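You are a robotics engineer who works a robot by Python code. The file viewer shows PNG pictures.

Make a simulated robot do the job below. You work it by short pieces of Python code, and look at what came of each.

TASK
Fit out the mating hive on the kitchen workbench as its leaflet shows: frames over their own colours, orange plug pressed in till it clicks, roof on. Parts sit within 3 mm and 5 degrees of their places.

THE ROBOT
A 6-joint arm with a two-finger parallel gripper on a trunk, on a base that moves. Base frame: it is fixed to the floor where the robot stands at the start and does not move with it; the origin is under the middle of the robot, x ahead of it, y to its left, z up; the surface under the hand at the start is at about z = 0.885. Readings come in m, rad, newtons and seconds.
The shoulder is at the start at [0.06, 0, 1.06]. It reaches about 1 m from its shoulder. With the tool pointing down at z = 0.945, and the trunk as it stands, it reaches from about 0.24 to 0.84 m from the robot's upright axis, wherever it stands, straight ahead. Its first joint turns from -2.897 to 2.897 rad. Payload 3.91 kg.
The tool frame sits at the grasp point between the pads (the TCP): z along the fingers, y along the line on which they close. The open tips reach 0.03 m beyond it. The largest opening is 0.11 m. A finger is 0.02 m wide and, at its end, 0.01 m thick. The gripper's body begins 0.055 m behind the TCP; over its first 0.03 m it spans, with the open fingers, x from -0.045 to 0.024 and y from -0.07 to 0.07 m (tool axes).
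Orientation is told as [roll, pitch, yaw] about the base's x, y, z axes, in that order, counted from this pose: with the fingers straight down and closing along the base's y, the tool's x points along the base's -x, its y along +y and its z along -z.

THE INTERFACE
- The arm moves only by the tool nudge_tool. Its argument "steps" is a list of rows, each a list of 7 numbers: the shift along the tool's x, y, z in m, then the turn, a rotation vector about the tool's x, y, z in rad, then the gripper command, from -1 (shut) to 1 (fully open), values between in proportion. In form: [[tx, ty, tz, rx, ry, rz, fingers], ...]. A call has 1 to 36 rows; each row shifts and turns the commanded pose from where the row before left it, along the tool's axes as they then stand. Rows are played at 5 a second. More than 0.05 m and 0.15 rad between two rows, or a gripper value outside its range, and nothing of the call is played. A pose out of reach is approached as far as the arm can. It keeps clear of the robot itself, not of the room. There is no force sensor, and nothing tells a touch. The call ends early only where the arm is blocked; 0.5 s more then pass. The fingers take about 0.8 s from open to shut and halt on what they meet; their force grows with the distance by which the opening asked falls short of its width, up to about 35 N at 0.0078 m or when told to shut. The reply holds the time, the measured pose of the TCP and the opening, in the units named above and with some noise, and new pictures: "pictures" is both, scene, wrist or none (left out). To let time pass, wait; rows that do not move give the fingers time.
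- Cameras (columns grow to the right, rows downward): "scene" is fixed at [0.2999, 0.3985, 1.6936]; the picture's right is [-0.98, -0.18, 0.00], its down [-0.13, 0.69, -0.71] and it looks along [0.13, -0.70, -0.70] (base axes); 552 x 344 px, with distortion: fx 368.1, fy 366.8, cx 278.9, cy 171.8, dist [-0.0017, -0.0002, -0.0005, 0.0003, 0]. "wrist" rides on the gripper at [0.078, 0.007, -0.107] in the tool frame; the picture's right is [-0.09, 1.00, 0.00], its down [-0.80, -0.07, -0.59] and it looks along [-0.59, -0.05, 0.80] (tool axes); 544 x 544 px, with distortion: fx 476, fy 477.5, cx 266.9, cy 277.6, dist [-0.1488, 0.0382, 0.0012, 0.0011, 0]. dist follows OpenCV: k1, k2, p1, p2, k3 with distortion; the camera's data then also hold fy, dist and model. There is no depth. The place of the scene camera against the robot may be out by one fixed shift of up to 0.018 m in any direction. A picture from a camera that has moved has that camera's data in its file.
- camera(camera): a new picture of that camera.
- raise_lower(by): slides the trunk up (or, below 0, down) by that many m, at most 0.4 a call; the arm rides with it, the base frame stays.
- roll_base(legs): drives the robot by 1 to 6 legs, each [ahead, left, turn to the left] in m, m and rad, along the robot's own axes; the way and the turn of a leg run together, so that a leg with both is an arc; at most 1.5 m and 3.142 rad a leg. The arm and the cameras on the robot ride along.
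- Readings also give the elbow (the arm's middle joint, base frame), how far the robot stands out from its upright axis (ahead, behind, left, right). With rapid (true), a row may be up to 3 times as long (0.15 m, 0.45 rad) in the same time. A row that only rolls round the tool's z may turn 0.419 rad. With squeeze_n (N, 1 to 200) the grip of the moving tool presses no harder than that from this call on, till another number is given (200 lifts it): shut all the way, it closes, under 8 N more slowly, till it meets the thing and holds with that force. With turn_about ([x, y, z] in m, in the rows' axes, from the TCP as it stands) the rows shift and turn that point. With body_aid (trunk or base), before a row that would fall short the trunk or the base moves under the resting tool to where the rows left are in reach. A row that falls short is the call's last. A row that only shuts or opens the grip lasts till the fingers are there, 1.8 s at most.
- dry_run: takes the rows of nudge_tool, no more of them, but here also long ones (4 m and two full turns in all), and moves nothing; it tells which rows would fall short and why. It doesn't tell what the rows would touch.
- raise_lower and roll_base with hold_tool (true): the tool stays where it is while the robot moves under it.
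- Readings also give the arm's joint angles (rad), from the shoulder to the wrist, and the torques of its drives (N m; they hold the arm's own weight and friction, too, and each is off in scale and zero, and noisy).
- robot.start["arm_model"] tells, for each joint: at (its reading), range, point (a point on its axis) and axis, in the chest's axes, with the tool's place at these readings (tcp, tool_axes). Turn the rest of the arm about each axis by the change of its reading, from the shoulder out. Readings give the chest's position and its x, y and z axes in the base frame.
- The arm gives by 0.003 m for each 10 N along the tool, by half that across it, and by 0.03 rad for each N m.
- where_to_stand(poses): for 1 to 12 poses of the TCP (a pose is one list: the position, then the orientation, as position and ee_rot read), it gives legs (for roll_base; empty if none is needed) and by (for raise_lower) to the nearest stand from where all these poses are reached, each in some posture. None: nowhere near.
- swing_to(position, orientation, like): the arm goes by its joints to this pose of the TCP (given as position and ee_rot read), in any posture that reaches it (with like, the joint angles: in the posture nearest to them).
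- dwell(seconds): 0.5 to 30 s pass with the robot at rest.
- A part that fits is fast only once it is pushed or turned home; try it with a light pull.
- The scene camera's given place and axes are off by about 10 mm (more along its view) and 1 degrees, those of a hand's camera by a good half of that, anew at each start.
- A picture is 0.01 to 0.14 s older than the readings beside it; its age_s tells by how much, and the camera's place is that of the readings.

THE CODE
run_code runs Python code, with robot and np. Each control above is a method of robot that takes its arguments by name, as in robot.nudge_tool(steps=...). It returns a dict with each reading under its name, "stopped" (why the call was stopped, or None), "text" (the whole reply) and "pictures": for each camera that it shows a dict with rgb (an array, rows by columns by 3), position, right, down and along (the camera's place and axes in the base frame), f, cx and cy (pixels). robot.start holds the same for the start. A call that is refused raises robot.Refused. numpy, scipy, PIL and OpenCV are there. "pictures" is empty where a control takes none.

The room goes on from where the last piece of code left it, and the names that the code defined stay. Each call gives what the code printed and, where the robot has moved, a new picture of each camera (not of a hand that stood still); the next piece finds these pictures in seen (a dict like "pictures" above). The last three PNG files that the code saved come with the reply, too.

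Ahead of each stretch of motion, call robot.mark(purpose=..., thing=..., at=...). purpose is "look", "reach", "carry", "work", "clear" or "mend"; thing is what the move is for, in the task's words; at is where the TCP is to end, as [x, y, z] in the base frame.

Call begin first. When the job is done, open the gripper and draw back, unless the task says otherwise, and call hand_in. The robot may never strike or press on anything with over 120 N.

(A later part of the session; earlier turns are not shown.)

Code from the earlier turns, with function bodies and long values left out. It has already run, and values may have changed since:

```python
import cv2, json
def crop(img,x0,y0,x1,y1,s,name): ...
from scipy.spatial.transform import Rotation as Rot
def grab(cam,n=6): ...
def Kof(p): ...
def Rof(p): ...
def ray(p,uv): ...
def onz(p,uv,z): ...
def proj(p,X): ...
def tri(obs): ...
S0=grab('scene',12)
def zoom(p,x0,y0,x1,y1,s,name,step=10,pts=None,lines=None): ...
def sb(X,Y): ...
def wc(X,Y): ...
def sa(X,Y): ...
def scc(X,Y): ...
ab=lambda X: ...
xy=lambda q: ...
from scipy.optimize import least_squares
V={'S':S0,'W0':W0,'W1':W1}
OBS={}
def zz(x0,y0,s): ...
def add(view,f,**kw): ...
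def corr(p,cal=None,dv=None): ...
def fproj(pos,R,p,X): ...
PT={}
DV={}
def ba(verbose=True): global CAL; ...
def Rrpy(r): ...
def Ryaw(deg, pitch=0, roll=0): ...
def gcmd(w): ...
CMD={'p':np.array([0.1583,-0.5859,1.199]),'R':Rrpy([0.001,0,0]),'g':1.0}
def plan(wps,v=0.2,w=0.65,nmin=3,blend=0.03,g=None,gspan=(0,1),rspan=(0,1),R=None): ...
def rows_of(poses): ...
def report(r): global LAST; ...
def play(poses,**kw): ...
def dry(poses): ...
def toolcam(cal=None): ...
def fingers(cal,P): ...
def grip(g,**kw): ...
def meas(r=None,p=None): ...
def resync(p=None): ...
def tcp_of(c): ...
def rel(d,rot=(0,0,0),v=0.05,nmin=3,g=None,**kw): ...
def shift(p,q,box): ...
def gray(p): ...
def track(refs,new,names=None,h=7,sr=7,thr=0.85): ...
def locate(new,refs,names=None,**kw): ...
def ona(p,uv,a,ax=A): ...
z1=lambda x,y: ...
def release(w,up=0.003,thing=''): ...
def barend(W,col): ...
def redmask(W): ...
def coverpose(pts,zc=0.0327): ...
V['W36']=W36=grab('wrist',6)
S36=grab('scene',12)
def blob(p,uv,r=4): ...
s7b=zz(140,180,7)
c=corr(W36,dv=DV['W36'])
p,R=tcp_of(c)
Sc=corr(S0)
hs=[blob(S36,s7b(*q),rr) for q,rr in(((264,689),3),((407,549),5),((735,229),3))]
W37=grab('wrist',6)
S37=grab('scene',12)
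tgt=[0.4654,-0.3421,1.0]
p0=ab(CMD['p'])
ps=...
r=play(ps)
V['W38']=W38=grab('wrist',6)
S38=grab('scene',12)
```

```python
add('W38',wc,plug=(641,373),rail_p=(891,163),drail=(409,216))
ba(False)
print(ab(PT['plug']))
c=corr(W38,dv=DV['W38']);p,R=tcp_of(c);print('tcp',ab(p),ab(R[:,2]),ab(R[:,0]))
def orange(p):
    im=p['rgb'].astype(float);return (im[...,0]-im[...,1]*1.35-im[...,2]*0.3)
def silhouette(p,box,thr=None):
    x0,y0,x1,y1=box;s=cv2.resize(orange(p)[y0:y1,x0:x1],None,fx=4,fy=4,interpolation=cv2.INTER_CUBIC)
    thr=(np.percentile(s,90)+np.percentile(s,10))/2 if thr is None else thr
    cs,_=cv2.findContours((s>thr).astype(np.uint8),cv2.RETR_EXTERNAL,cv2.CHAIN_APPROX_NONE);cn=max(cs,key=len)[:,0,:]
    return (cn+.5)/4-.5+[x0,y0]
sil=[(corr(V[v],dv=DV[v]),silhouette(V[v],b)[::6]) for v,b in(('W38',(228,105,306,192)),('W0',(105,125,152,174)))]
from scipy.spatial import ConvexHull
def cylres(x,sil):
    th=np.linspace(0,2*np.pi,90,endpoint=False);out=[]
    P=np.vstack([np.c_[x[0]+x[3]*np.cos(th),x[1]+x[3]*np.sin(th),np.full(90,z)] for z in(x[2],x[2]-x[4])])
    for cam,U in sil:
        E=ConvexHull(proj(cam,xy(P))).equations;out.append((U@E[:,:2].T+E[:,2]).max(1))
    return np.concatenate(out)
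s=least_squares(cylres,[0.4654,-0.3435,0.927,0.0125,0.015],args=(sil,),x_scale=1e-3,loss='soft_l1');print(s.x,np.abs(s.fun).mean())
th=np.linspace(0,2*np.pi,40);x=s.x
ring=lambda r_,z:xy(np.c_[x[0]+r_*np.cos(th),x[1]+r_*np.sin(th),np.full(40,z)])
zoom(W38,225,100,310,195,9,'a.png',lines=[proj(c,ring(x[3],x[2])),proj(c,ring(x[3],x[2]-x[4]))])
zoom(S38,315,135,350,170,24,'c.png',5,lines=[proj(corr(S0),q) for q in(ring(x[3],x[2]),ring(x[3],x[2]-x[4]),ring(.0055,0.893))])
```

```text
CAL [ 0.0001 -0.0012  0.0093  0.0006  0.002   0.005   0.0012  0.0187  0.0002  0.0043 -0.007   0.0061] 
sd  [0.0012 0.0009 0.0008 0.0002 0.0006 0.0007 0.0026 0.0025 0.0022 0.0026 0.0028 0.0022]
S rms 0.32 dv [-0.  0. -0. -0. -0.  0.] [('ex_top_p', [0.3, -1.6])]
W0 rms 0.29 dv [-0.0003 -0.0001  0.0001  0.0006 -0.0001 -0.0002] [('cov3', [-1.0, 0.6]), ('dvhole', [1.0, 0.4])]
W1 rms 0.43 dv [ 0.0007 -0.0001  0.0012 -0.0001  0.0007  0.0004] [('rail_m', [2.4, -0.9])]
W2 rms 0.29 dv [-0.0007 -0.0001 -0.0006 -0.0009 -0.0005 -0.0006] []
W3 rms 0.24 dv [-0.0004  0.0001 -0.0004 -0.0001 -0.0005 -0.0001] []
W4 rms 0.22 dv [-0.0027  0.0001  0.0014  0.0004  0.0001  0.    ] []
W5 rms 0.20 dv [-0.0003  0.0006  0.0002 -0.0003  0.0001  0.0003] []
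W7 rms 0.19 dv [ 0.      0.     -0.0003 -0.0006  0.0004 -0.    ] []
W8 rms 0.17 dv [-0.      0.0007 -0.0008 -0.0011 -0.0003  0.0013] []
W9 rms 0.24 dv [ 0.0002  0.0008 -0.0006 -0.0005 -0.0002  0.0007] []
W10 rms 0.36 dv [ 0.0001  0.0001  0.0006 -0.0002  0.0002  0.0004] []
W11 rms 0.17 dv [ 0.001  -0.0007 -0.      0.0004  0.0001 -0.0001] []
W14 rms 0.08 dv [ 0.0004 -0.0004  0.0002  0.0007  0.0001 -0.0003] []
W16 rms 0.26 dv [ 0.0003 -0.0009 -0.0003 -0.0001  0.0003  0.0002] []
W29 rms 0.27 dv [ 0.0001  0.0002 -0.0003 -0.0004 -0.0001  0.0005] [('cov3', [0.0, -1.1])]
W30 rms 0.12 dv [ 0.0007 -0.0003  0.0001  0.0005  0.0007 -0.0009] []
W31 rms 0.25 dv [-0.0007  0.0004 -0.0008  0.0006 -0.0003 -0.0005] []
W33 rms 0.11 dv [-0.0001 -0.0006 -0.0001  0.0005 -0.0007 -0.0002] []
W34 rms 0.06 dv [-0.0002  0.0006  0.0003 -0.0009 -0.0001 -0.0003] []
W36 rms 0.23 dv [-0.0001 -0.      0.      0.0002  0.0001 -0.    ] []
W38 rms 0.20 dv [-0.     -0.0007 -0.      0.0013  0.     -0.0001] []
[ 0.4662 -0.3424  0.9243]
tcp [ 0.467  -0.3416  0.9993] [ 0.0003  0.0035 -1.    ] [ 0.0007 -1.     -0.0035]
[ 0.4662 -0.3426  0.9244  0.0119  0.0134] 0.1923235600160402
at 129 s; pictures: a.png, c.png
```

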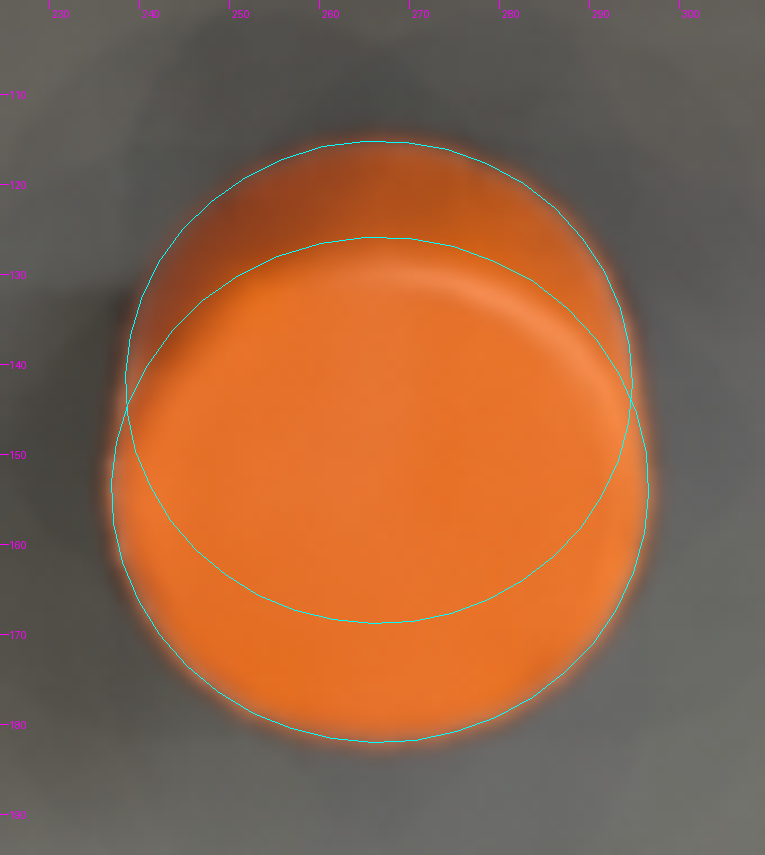

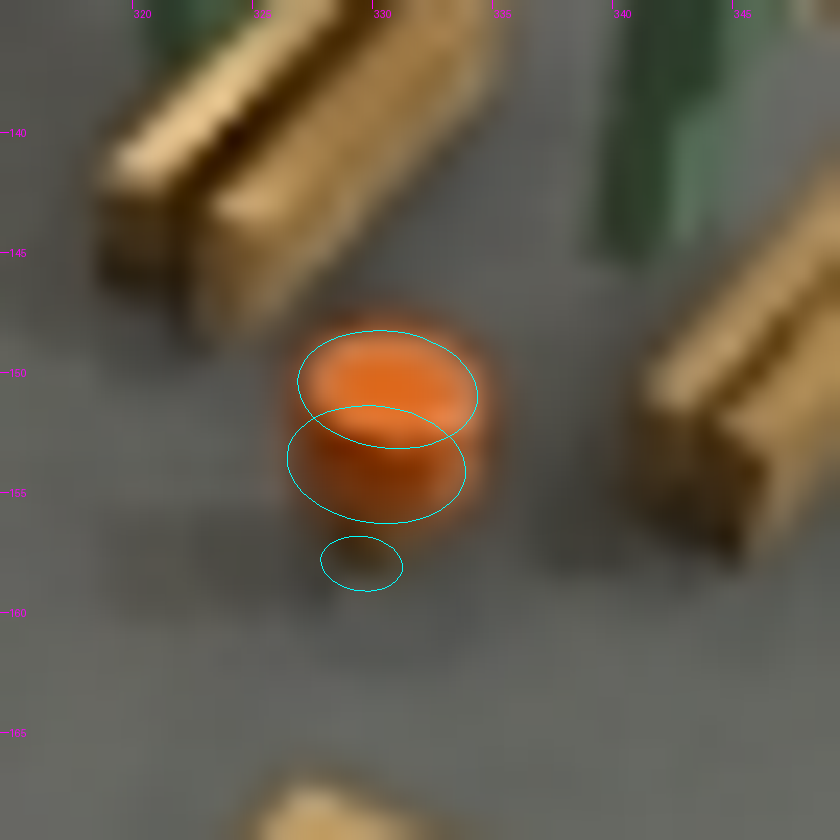

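```python
ps=rel([-0.0008,-0.001,0.9432-ab(CMD['p'])[2]],v=0.08,g=gcmd(0.038),rot=(-0.003,0,0))
robot.mark(purpose='reach',thing='orange plug',at=ps[-1][0].tolist())
ps.append((ps[-1][0],ps[-1][1],-1.0))
r=play(ps)
W39=grab('wrist',6);S39=grab('scene',8)
zoom(W39,170,120,360,300,5,'a.png');zoom(S39,315,135,350,170,24,'c.png',5)
print(ab(tcp_of(corr(W39))[0]),ab(tcp_of(corr(W39))[1][:,2]))
```

```text
t 131.2 stopped None tcp(ab) [ 0.4655 -0.343   0.9435] err mm [0.878  0.1313 0.3   ] rot err [ 0.001  -0.001  -0.0002] w 0.0223
  q [0.71, 0.579, 0.0, 1.819, -0.003, 0.74, -1.831] tau [-0.06, -17.21, 1.25, -5.71, -0.96, 0.08, -0.03] trunk [-0.475, 0.065]
[ 0.4664 -0.3418  0.9423] [ 0.0029 -0.0023 -1.    ]
at 131 s; pictures: scene, wrist, a.png, c.png
```

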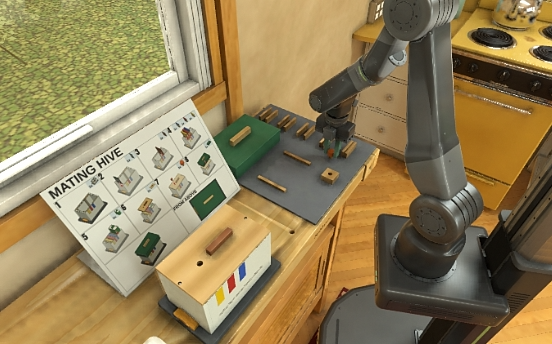

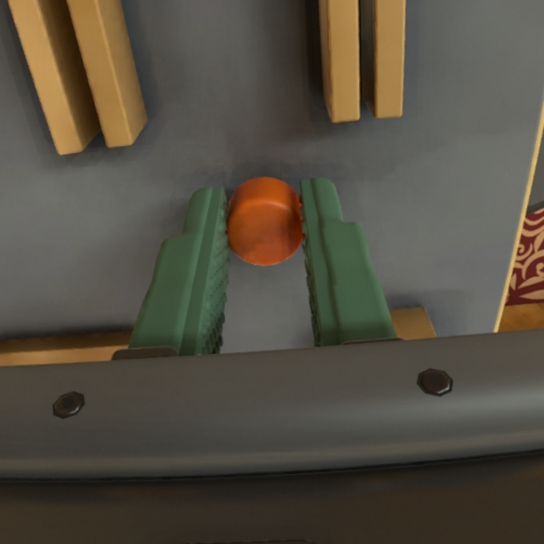

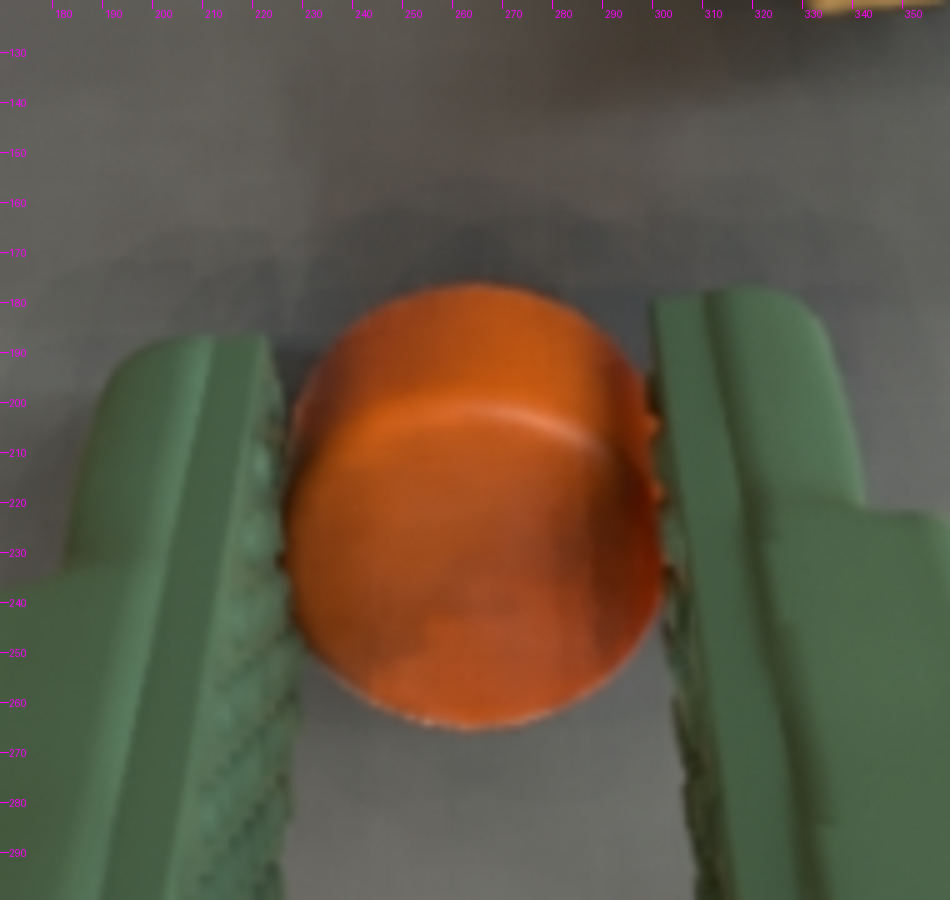

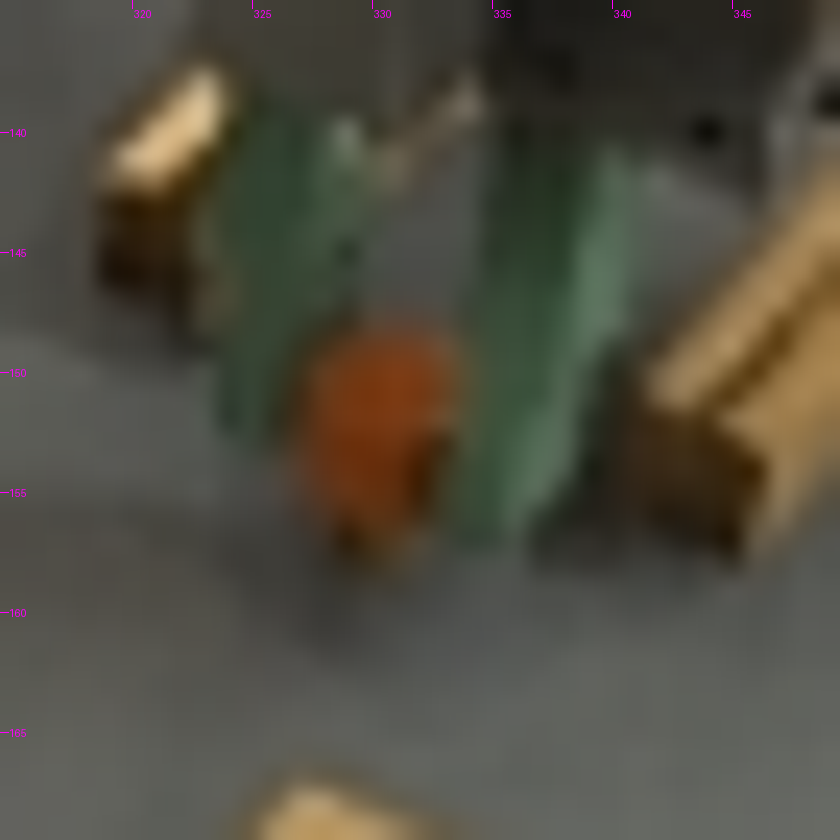

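```python
tc=toolcam();z5p=zz(170,120,5)
U=np.array([z5p(*q) for q in((475,283),(400,298),(550,297),(340,340),(610,338),(300,405),(470,730),(400,713),(545,712),(335,668),(610,664),(298,612),(650,608))])
def cyl_t(x,U):
    th=np.linspace(0,2*np.pi,120,endpoint=False)
    P=np.vstack([np.c_[x[0]+0.0119*np.cos(th),x[1]+0.0119*np.sin(th),np.full(120,z)] for z in(x[2],x[2]+x[3])])
    E=ConvexHull(proj(tc,P)).equations;return np.r_[(U@E[:,:2].T+E[:,2]).max(1),(x[2]-0.0185)/0.002]
s=least_squares(cyl_t,[0,0,0.0185,0.0134],args=(U,),x_scale=1e-3);print(s.x,np.abs(s.fun).mean())
po=s.x
tgt=[0.4540,0.2396+po[0],1.119]
robot.mark(purpose='carry',thing='orange plug',at=xy(tgt).tolist())
p0=ab(CMD['p'])
ps=plan([[p0[0],p0[1],1.01],[0.46,-0.05,1.135],[tgt[0],tgt[1],1.14],tgt],v=0.2,R=Ryaw(90),blend=0.05)
dry(ps)
r=play(ps)
V['W40']=W40=grab('wrist',6);S40=grab('scene',8)
zoom(W40,170,100,360,300,5,'a.png');zoom(W40,0,0,544,380,2.4,'b.png',20);zoom(S40,165,215,235,285,13,'c.png',5)
```

```text
[-0.0023 -0.0006  0.0212  0.0151] 0.6716362791626629
20 every row is in reach
t 136.2 stopped None tcp(ab) [0.4536 0.2362 1.1201] err mm [-0.4414 -1.1911  1.1   ] rot err [-0.004  -0.002  -0.0002] w 0.0223
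  q [-0.525, 0.59, 0.0, 1.178, -0.003, 1.375, -0.597] tau [0.28, -20.62, 1.0, -9.24, -1.23, 0.05, -0.03] trunk [-0.475, 0.065]
at 136 s; pictures: scene, wrist, a.png, b.png, c.png
```

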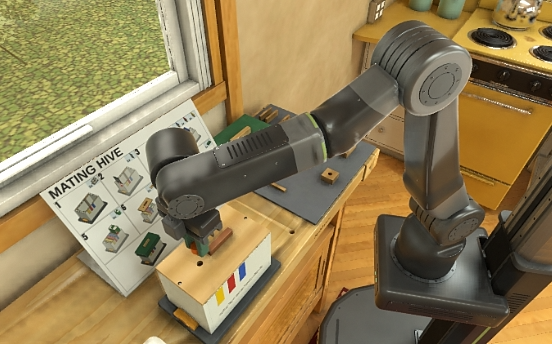

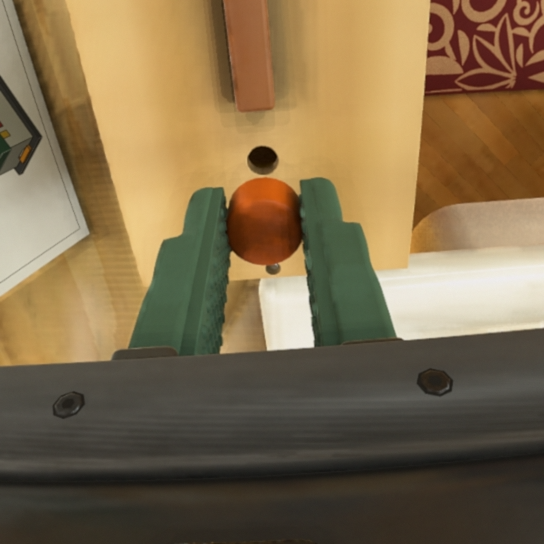

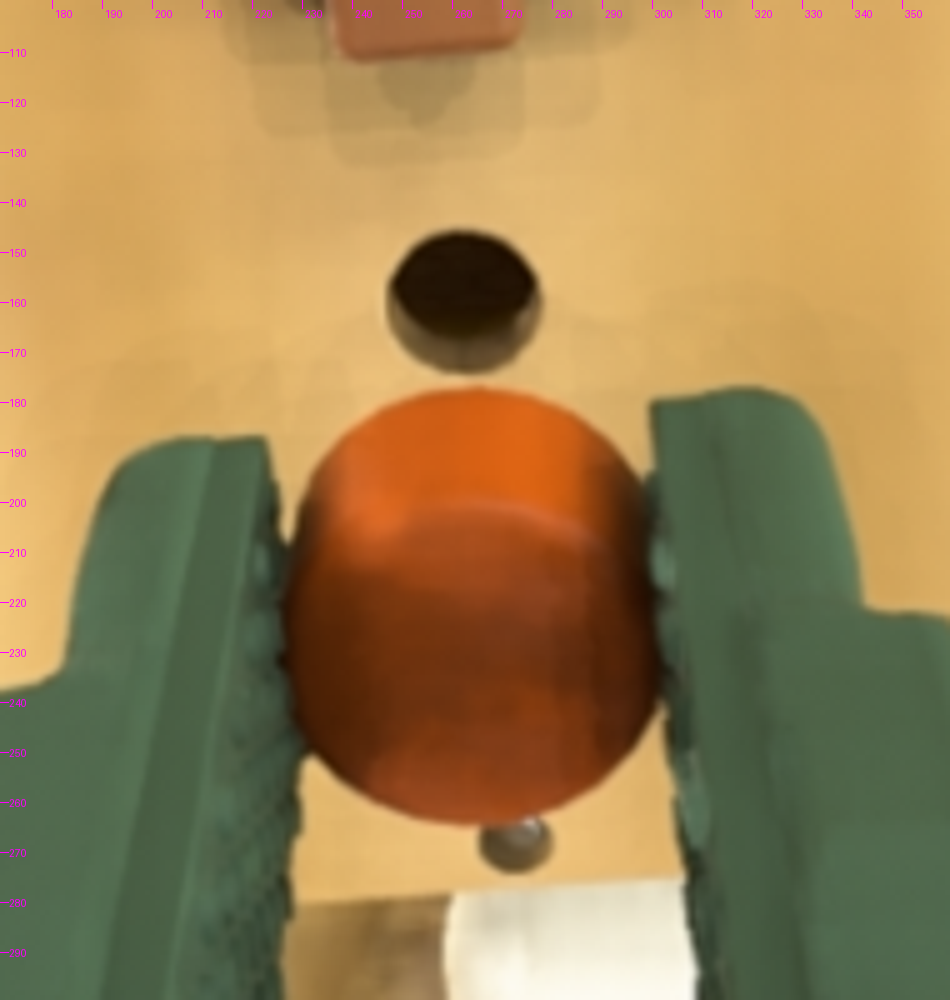

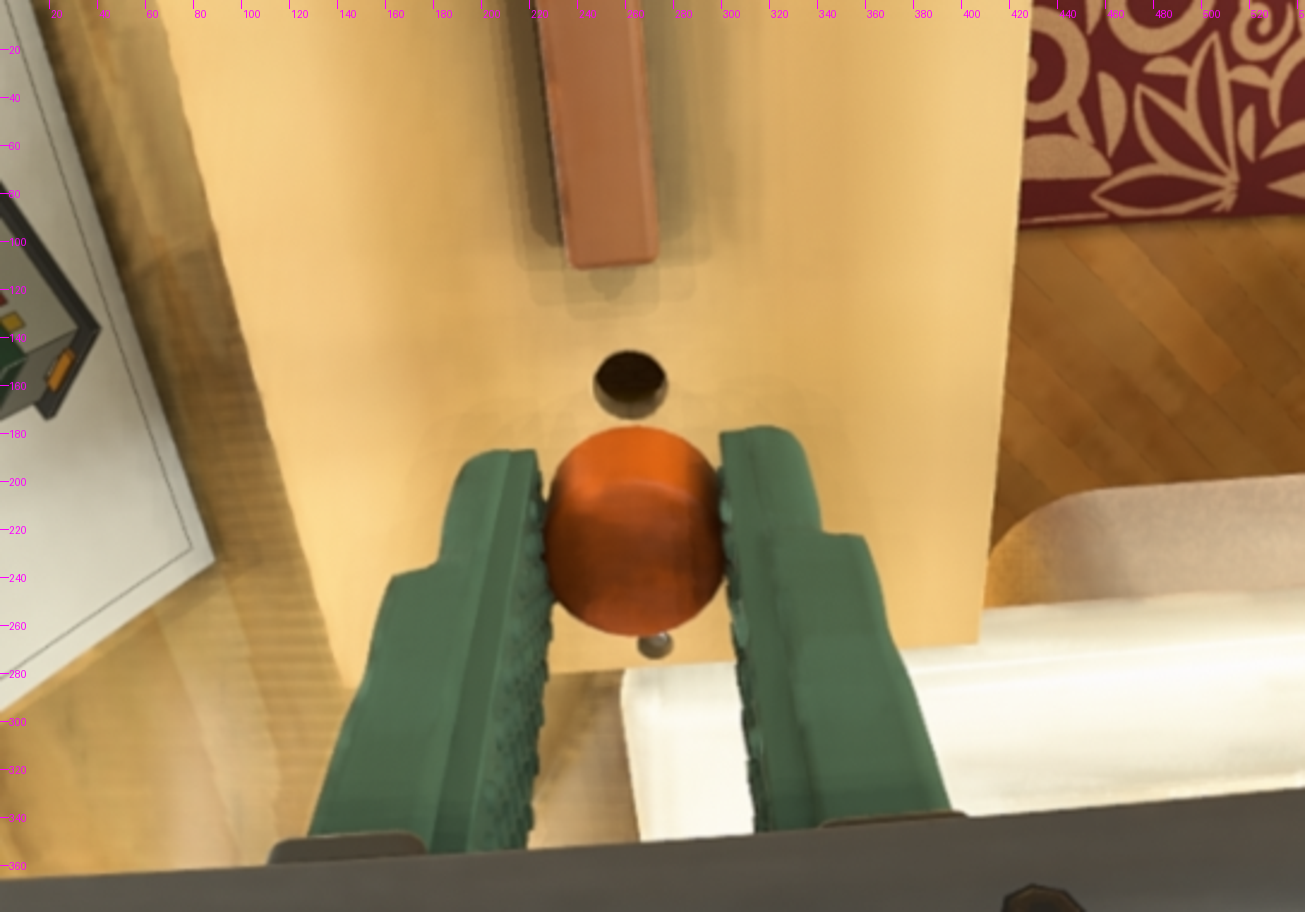

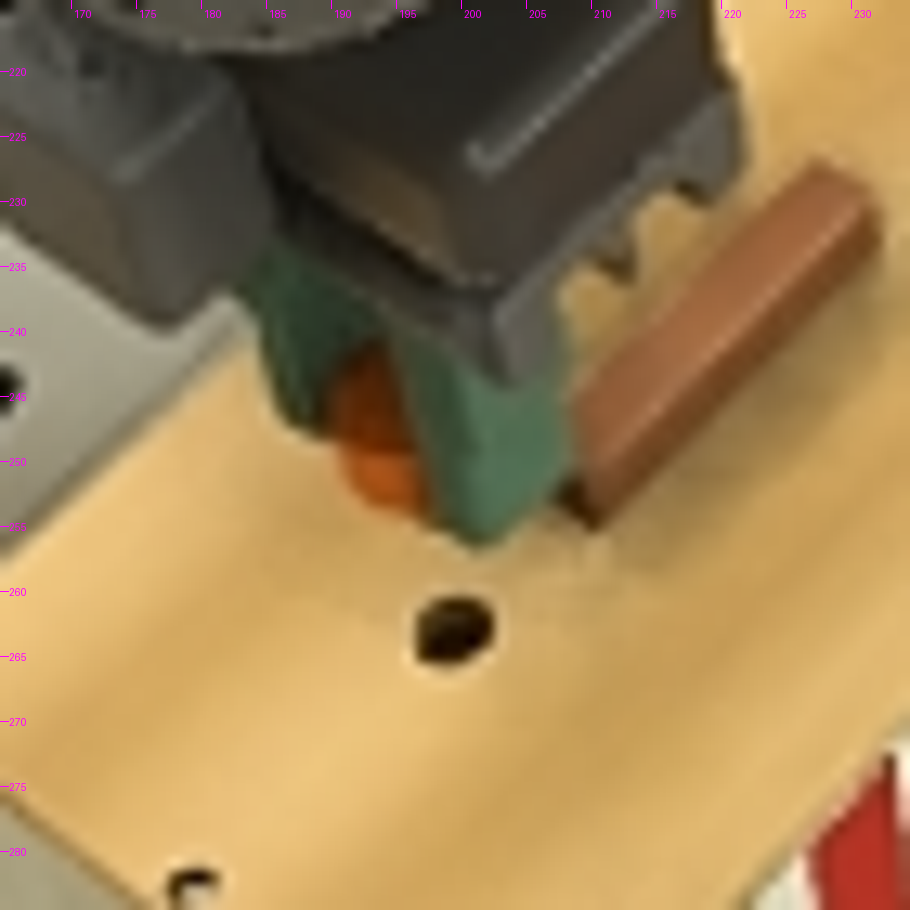

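```python
z5q=zz(170,100,5)
im=W40['rgb'].astype(float)
def edge_pts(img,ctr,angs,r0,r1,chan):
    out=[]
    for a_ in angs:
        rr=np.arange(r0,r1,0.1);P=np.array(ctr)+np.c_[np.cos(a_)*rr,np.sin(a_)*rr]
        v=cv2.remap(chan.astype(np.float32),P[:,0].astype(np.float32)[None],P[:,1].astype(np.float32)[None],cv2.INTER_CUBIC)[0]
        g=np.abs(np.gradient(cv2.GaussianBlur(v[None],(0,0),5)[0]));out.append(P[g.argmax()])
    return np.array(out)
U=edge_pts(im,(264.5,220),np.radians(np.r_[-150:-29:8,35:70:8,100:146:8]),34,49,im[...,1])
def cyl_t(x,U,zt):
    th=np.linspace(0,2*np.pi,120,endpoint=False)
    P=np.vstack([np.c_[x[0]+x[2]*np.cos(th),x[1]+x[2]*np.sin(th),np.full(120,z)] for z in(zt,zt+x[3])])
    E=ConvexHull(proj(tc,P)).equations;return (U@E[:,:2].T+E[:,2]).max(1)
for zt in(0.0175,0.0185,0.0195):
    s=least_squares(cyl_t,[0,0,0.0119,0.0134],args=(U,zt),x_scale=1e-3,loss='soft_l1');print(zt,s.x,np.abs(s.fun).mean())
Hh=edge_pts(im,(262.3,159.8),np.radians(np.arange(0,360,12)),12,19,im[...,0])
for zc in(0.078,0.0795,0.081):
    q=onz(tc,Hh,zc);Am=np.c_[2*q[:,:2],np.ones(len(q))];so=np.linalg.lstsq(Am,(q[:,:2]**2).sum(1),rcond=None)[0]
    e=onz(tc,[wc(165,5),wc(343,683),wc(1032,5),wc(978,642),wc(655,645)],zc)
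    print(zc,'hole',so[:2],np.sqrt(so[2]+so[0]**2+so[1]**2),'width',e[2,1]-e[0,1],e[3,1]-e[1,1],'pinhole',e[4])
c=corr(W40);p,R=tcp_of(c);print(ab(p),ab(R[:,2]),ab(R[:,0]),ab(onz(c,(262.3,159.8),1.0405)))
```

```text
0.0175 [-0.0001 -0.0003  0.0117  0.014 ] 0.5251020144869278
0.0185 [-0.0007 -0.0004  0.0118  0.0141] 0.525102069411335
0.0195 [-0.0013 -0.0005  0.0119  0.0143] 0.5251020169725835
0.078 hole [-0.0023 -0.0013] 0.00629088769155234 width 0.1267982626312219 0.12789602879307663 pinhole [-0.0563 -0.0021  0.078 ]
0.0795 hole [-0.0029 -0.0014] 0.006342447339635096 width 0.12783749177014794 0.128944255141897 pinhole [-0.0574 -0.0021  0.0795]
0.081 hole [-0.0035 -0.0014] 0.006394006987717879 width 0.128876720909074 0.12999248149071735 pinhole [-0.0585 -0.0022  0.081 ]
[0.4535 0.2367 1.1205] [ 0.0001 -0.0047 -1.    ] [ 0.0016 -1.      0.0047] [0.4549 0.2392 1.0405]
at 136 s; pictures: none, as the robot has not moved
```

```python
hend=onz(tc,[z5q(341,60),z5q(520,48)],0.080-0.0149);hole=np.array([-0.0031,-0.0014,0.080]);print(hend,hend.mean(0)-hole)
ps=rel([0.001,0.0019,-0.0255],v=0.05,rot=(0.003,0,0))
robot.mark(purpose='carry',thing='orange plug',at=ps[-1][0].tolist())
r=play(ps)
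W41=grab('wrist',6)
zoom(W41,170,100,360,300,5,'a.png');zoom(W41,0,0,544,380,2.4,'b.png',20)
```

```text
[[ 0.0227 -0.0076  0.0651]
 [ 0.0223  0.0053  0.0651]] [ 0.0256  0.0002 -0.0149]
t 137.3 stopped None tcp(ab) [0.4564 0.2395 1.0943] err mm [1.3823 0.2655 0.8   ] rot err [ 0.005  -0.001   0.0007] w 0.0223
  q [-0.522, 0.616, 0.0, 1.211, 0.002, 1.307, -0.6] tau [1.04, -21.73, 1.12, -8.46, -1.25, -0.09, -0.12] trunk [-0.475, 0.065]
at 137 s; pictures: scene, wrist, a.png, b.png
```

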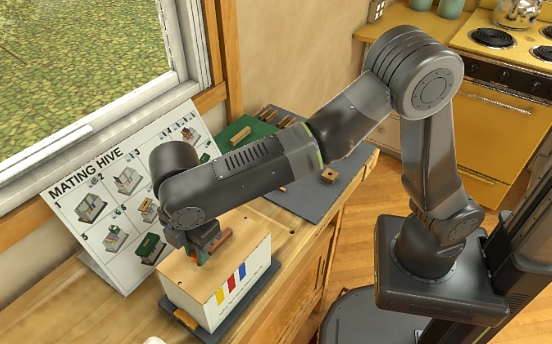

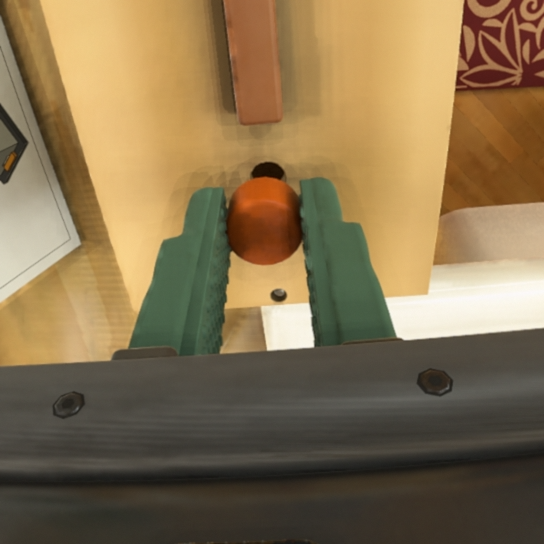

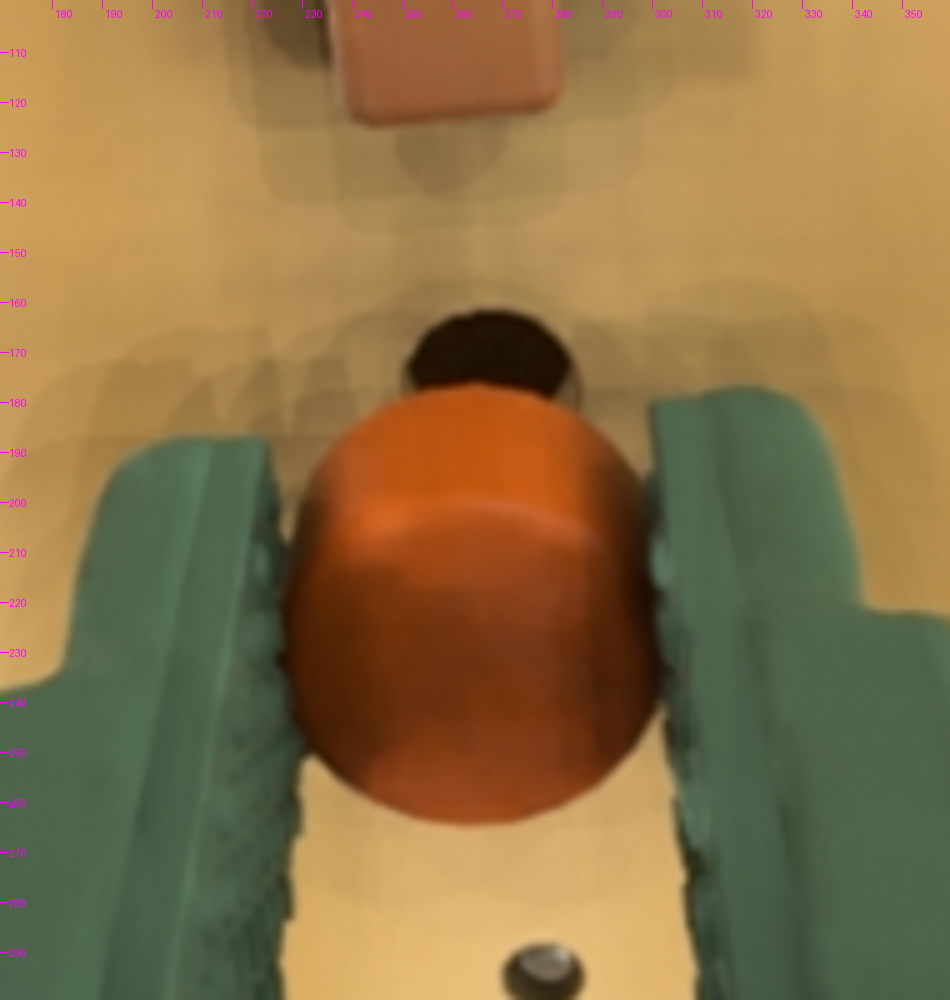

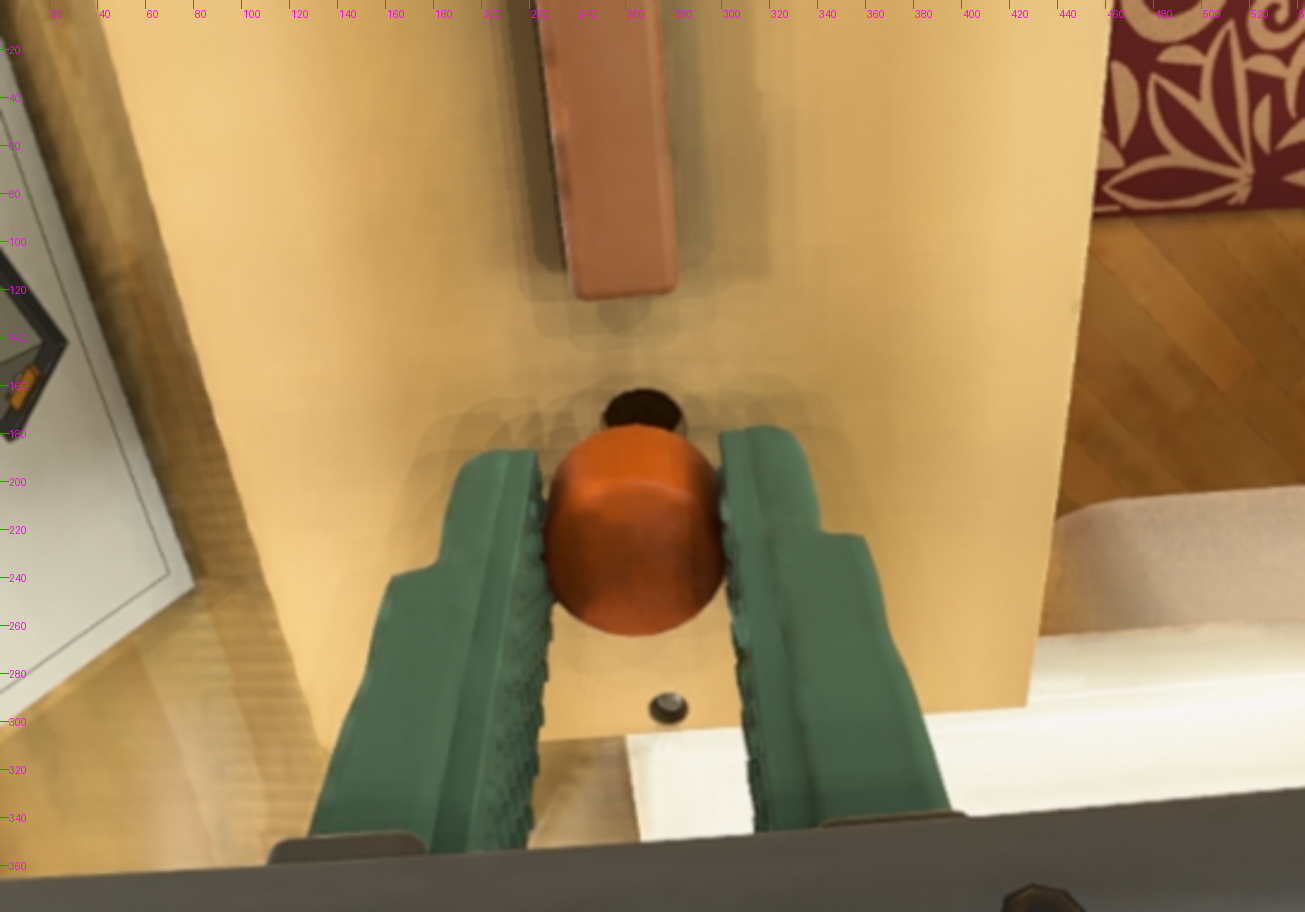

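```python
for zc in(0.053,0.054,0.055):
    q=onz(tc,[z5q(491,310),z5q(402,387),z5q(583,385)],zc);he=onz(tc,[z5q(351,127),z5q(561,112)],zc-0.0149).mean(0)
    e=onz(tc,[wc(103,5),wc(322,740),wc(1112,5),wc(1027,706),wc(668,708)],zc)
    print(zc,'hole',q[0,0]-0.00635,q[1:,1].mean(),'by handle',he-[0.0256,0.0002,0],'width',e[2,1]-e[0,1],e[3,1]-e[1,1],'pinhole',e[4],e[4,0]+0.0547)
c=corr(W41);p,R=tcp_of(c);print(ab(p),ab(R[:,2]))
```

```text
0.053 hole 0.0011109729338025457 0.0012368499056255497 by handle [0.0008 0.001  0.0381] width 0.12807685892210227 0.12777994095721457 pinhole [-0.0524  0.0002  0.053 ] 0.0023041924682418724
0.054 hole 0.0006938819222095053 0.0012004541066986314 by handle [0.0004 0.001  0.0391] width 0.12888738082272694 0.1285885838414794 pinhole [-0.0532  0.0002  0.054 ] 0.0015083036638506297
0.055 hole 0.0002767909106164649 0.001164058307771713 by handle [0.0001 0.001  0.0401] width 0.12969790272335158 0.12939722672574422 pinhole [-0.054   0.0001  0.055 ] 0.0007124148594594149
[0.4569 0.2407 1.0947] [ 0.0014  0.0072 -1.    ]
at 137 s; pictures: none, as the robot has not moved
```

```python
ps=rel([-0.0013,-0.001,-0.003],v=0.02)
robot.mark(purpose='carry',thing='orange plug',at=ps[-1][0].tolist())
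r=play(ps)
W42=grab('wrist',6)
def holeoff(W,zc):
    im=W['rgb'].astype(np.float32);g=im.sum(2)
    box=g[283:320,262:295];w=(box<np.median(box)*0.72).astype(np.uint8);cs,_=cv2.findContours(w,cv2.RETR_EXTERNAL,cv2.CHAIN_APPROX_NONE)
    hull=cv2.convexHull(np.vstack([c_ for c_ in cs if len(c_)>3]));m=cv2.moments(hull);ph=np.array([m['m10']/m['m00']+262,m['m01']/m['m00']+283])
    return ph,onz(tc,ph,zc)
print(holeoff(W41,0.0545),holeoff(W42,0.0515))
zoom(W42,170,100,360,320,5,'a.png')
c=corr(W42);p,R=tcp_of(c);print(ab(p),ab(R[:,2]))
```

```text
t 138.1 stopped None tcp(ab) [0.4531 0.2378 1.0908] err mm [-0.6083 -0.4291  0.3   ] rot err [ 0.005  -0.001   0.0007] w 0.0223
  q [-0.524, 0.613, 0.0, 1.227, 0.002, 1.293, -0.6] tau [0.69, -21.45, 1.18, -8.66, -1.11, -0.05, -0.09] trunk [-0.475, 0.065]
(array([278.128 , 295.1143]), array([-0.0539,  0.0003,  0.0545])) (array([274.4178, 304.0351]), array([-0.0562, -0.0016,  0.0515]))
[0.4525 0.2378 1.0915] [ 0.0034  0.0067 -1.    ]
at 138 s; pictures: scene, wrist, a.png
```

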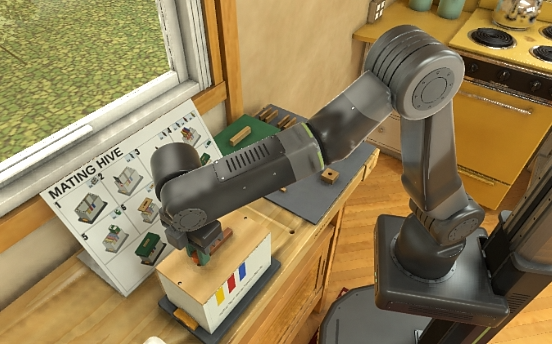

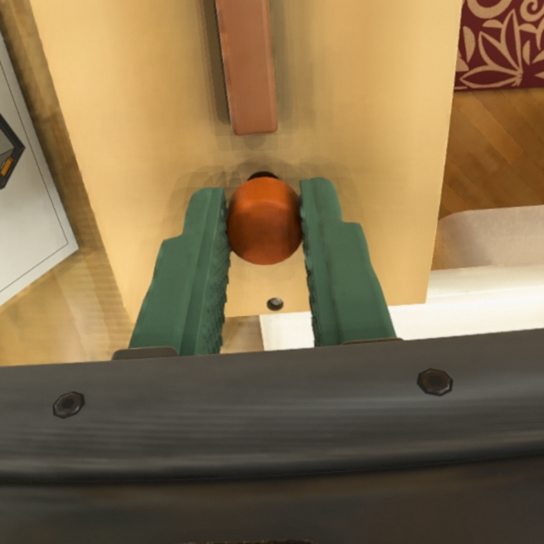

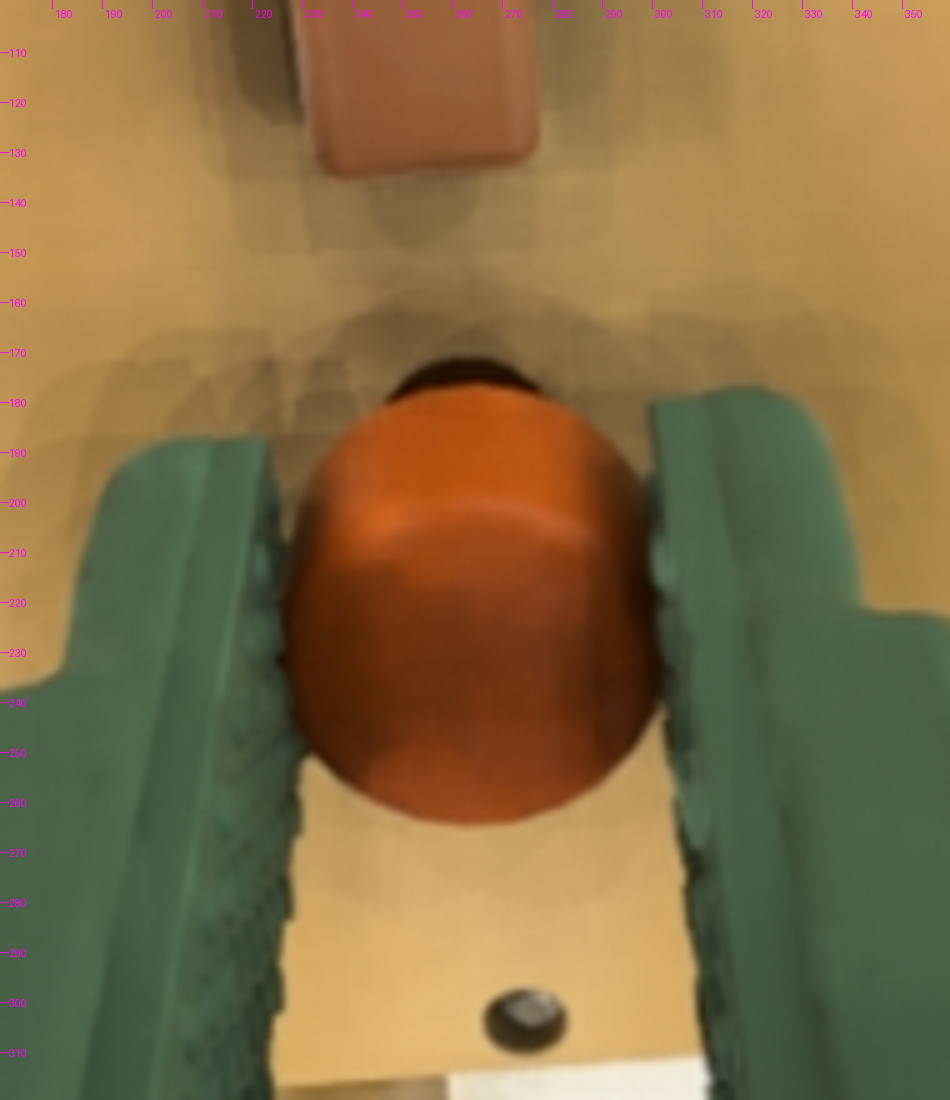

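```python
p0=ab(CMD['p'])
ps=plan([p0+[0.0003,0.0007,-0.001],p0+[0.0003,0.0007,-0.010]],v=0.015,blend=0.0005)
robot.mark(purpose='work',thing='orange plug',at=ps[-1][0].tolist())
r=play(ps)
W43=grab('wrist',6)
zoom(W43,170,100,360,340,4.5,'a.png')
c=corr(W43);p,R=tcp_of(c);print(ab(p),ab(R[:,2]))
```

```text
t 139.6 stopped None tcp(ab) [0.4539 0.2384 1.0807] err mm [-0.094  -0.5153  0.2   ] rot err [ 0.005  -0.001   0.0007] w 0.0223
  q [-0.525, 0.623, 0.0, 1.239, 0.003, 1.269, -0.599] tau [0.33, -20.49, 1.13, -7.68, -1.16, 0.27, -0.02] trunk [-0.475, 0.065]
[0.4545 0.2397 1.0817] [ 0.0035  0.0081 -1.    ]
at 140 s; pictures: scene, wrist, a.png
```

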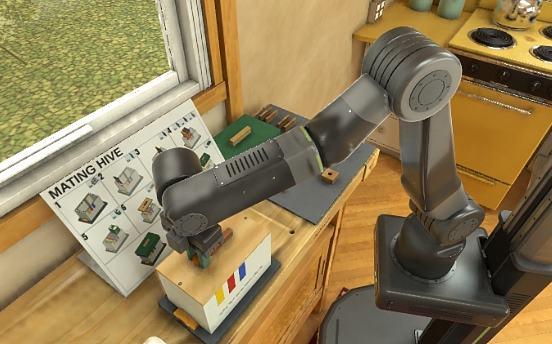

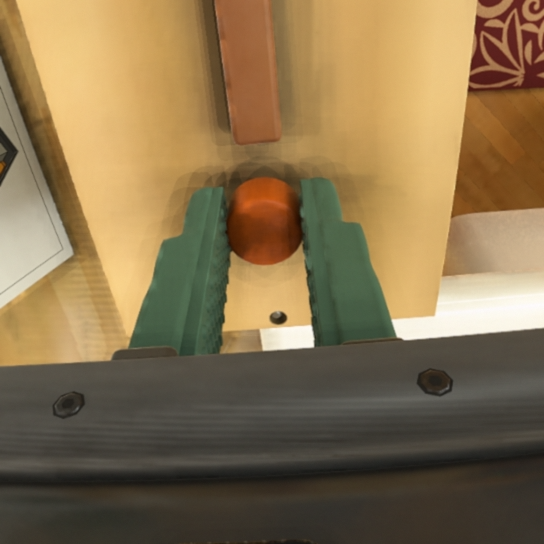

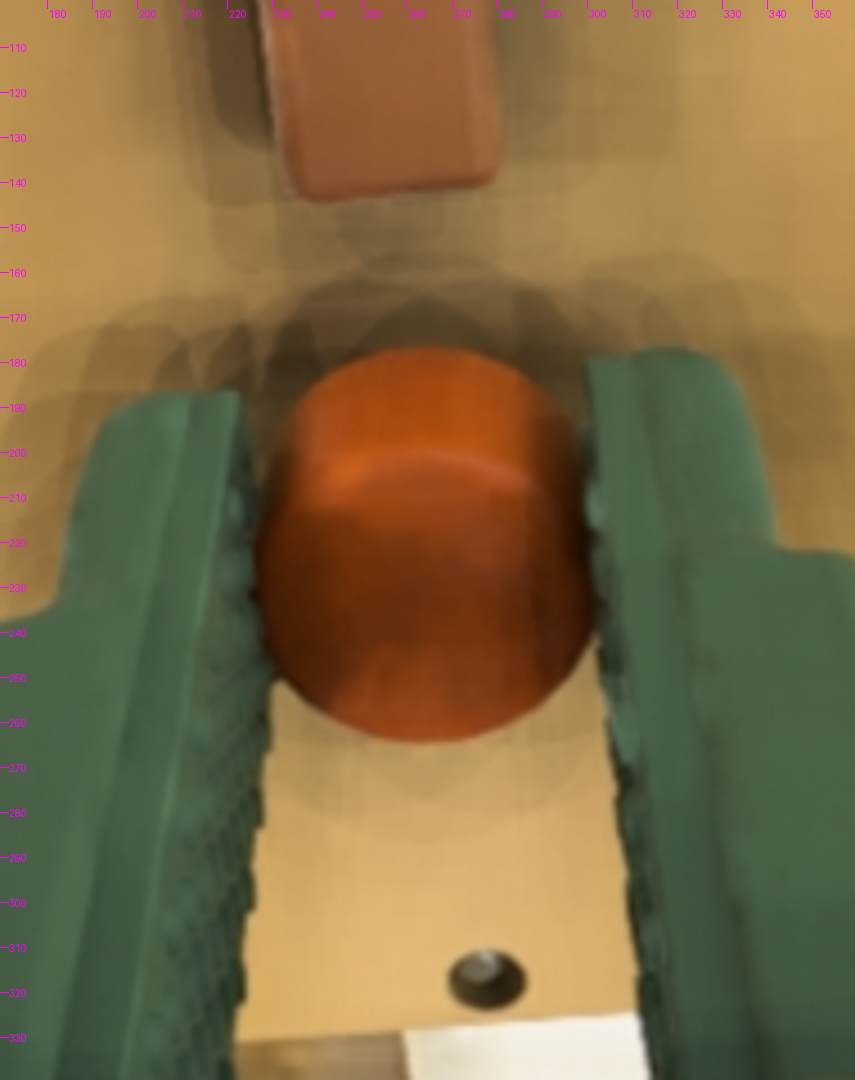

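```python
def depth(W):
    g=W['rgb'].astype(np.float32).sum(2);box=g[300:342,262:297];w=(box<np.median(box)*0.72).astype(np.uint8)
    cs,_=cv2.findContours(w,cv2.RETR_EXTERNAL,cv2.CHAIN_APPROX_NONE);hull=cv2.convexHull(max(cs,key=cv2.contourArea));m=cv2.moments(hull)
    ph=np.array([m['m10']/m['m00']+262,m['m01']/m['m00']+300]);return ph,ona(tc,ph,-0.0553,np.array([1.,0,0]))[2]
print(depth(W43))
robot.mark(purpose='work',thing='orange plug',at=(CMD['p']+[0,0,-0.012]).tolist())
for dz in (0.006,0.003,0.003):
    r=play(rel([0,0,-dz],v=0.02,nmin=2))
    Wp=grab('wrist',3);F=(r['joint torques'][1]+21.7)/0.55
    print('   cmd z %.4f force %.1f'%(CMD['p'][2],F),depth(Wp),'plug shift',shift(W43,Wp,(245,170,285,212)))
    if F>35: break
zoom(Wp,170,100,360,340,4.5,'a.png')
```

```text
(array([278.0152, 317.768 ]), np.float64(0.04146931295144009))
t 140.5 stopped None tcp(ab) [0.4541 0.2396 1.0771] err mm [0.1031 0.6894 2.6   ] rot err [ 0.006  -0.001   0.0007] w 0.0223
  q [-0.524, 0.628, 0.0, 1.244, 0.003, 1.26, -0.6] tau [1.07, -17.28, 1.04, -6.26, -1.01, 0.0, -0.05] trunk [-0.475, 0.065]
   cmd z 1.0745 force 8.0 (array([278.3267, 324.2505]), np.float64(0.037535249710507854)) plug shift [0.487  1.0491]
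t 141.2 stopped None tcp(ab) [0.454  0.2392 1.0732] err mm [-0.0371  0.289   1.7   ] rot err [ 0.006  -0.003   0.0007] w 0.0223
  q [-0.524, 0.63, 0.0, 1.248, 0.003, 1.253, -0.6] tau [0.94, -17.01, 0.99, -6.21, -1.06, 0.01, -0.04] trunk [-0.475, 0.065]
   cmd z 1.0715 force 8.5 (array([278.3096, 328.087 ]), np.float64(0.03527376637677386)) plug shift [-0.5988  3.031 ]
t 141.8 stopped None tcp(ab) [0.4536 0.2386 1.0712] err mm [-0.4043 -0.3317  2.7   ] rot err [ 0.006  -0.003   0.0007] w 0.0223
  q [-0.524, 0.634, 0.0, 1.251, 0.003, 1.248, -0.6] tau [1.08, -17.5, 1.19, -5.89, -1.01, -0.02, -0.02] trunk [-0.475, 0.065]
   cmd z 1.0685 force 7.6 (array([278.1006, 332.4209]), np.float64(0.032776648378174775)) plug shift [-1.3654  6.0756]
at 142 s; pictures: scene, wrist, a.png
```

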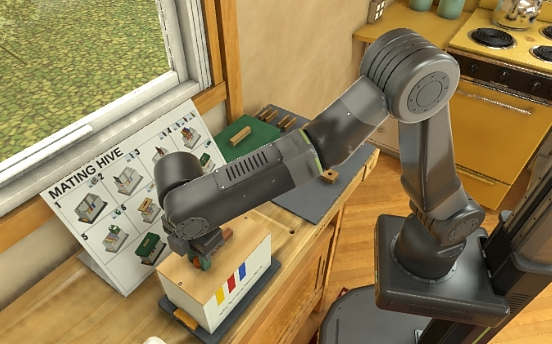

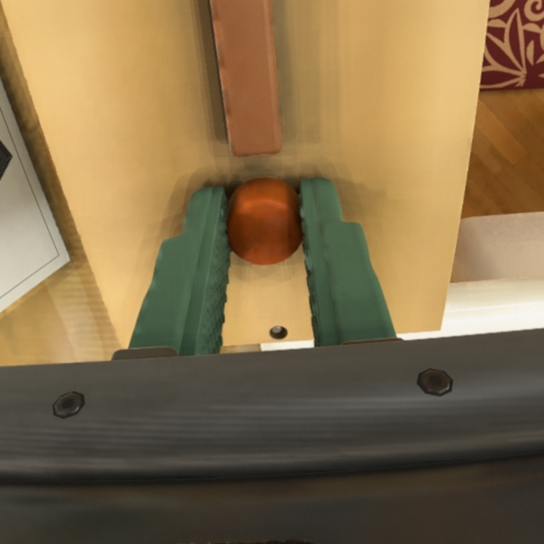

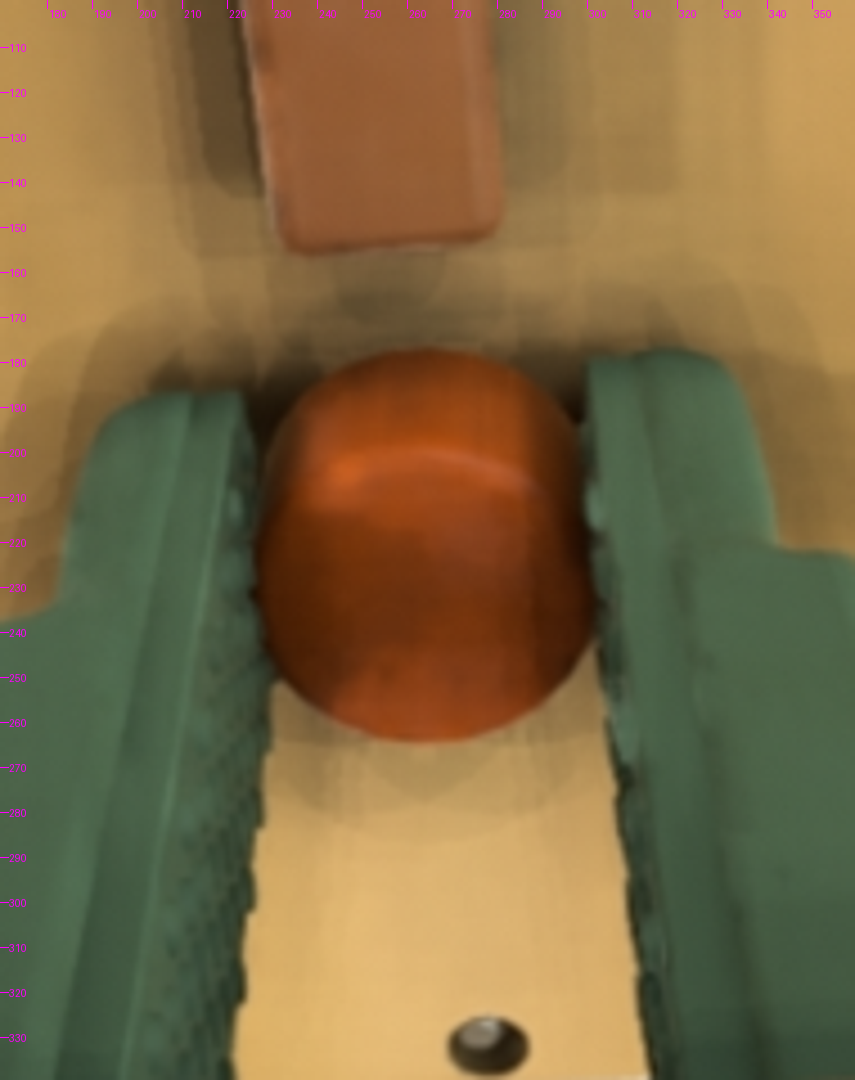

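```python
robot.mark(purpose='work',thing='orange plug',at=(CMD['p']+[0,0,-0.007]).tolist())
for dz in (0.0035,0.0035):
    r=play(rel([0,0,-dz],v=0.02,nmin=2))
    Wp=grab('wrist',3);F=(r['joint torques'][1]+21.7)/0.55
    print('   cmd z %.4f force %.1f'%(CMD['p'][2],F),depth(Wp))
    if F>26: break
zoom(Wp,170,100,360,345,4.5,'a.png');Sp=grab('scene',8);zoom(Sp,170,235,225,285,16,'b.png',5)
```

```text
t 142.4 stopped None tcp(ab) [0.4534 0.2385 1.071 ] err mm [-0.5845 -0.4184  6.    ] rot err [ 0.007  -0.007   0.0017] w 0.0223
  q [-0.525, 0.634, 0.0, 1.253, 0.002, 1.243, -0.599] tau [1.01, -12.67, 1.15, -3.24, -0.57, -0.02, -0.02] trunk [-0.475, 0.065]
   cmd z 1.0650 force 16.4 (array([277.9019, 332.4741]), np.float64(0.03275482165145384))
t 143.0 stopped None tcp(ab) [0.4533 0.2385 1.0708] err mm [-0.6746 -0.4618  9.3   ] rot err [ 0.009  -0.007   0.0017] w 0.0223
  q [-0.525, 0.634, 0.0, 1.255, 0.002, 1.239, -0.599] tau [1.3, -9.07, 0.99, -1.03, -0.14, -0.06, -0.09] trunk [-0.475, 0.065]
   cmd z 1.0615 force 23.0 (array([277.7173, 332.8246]), np.float64(0.03256238170634233))
at 143 s; pictures: scene, wrist, a.png, b.png
```

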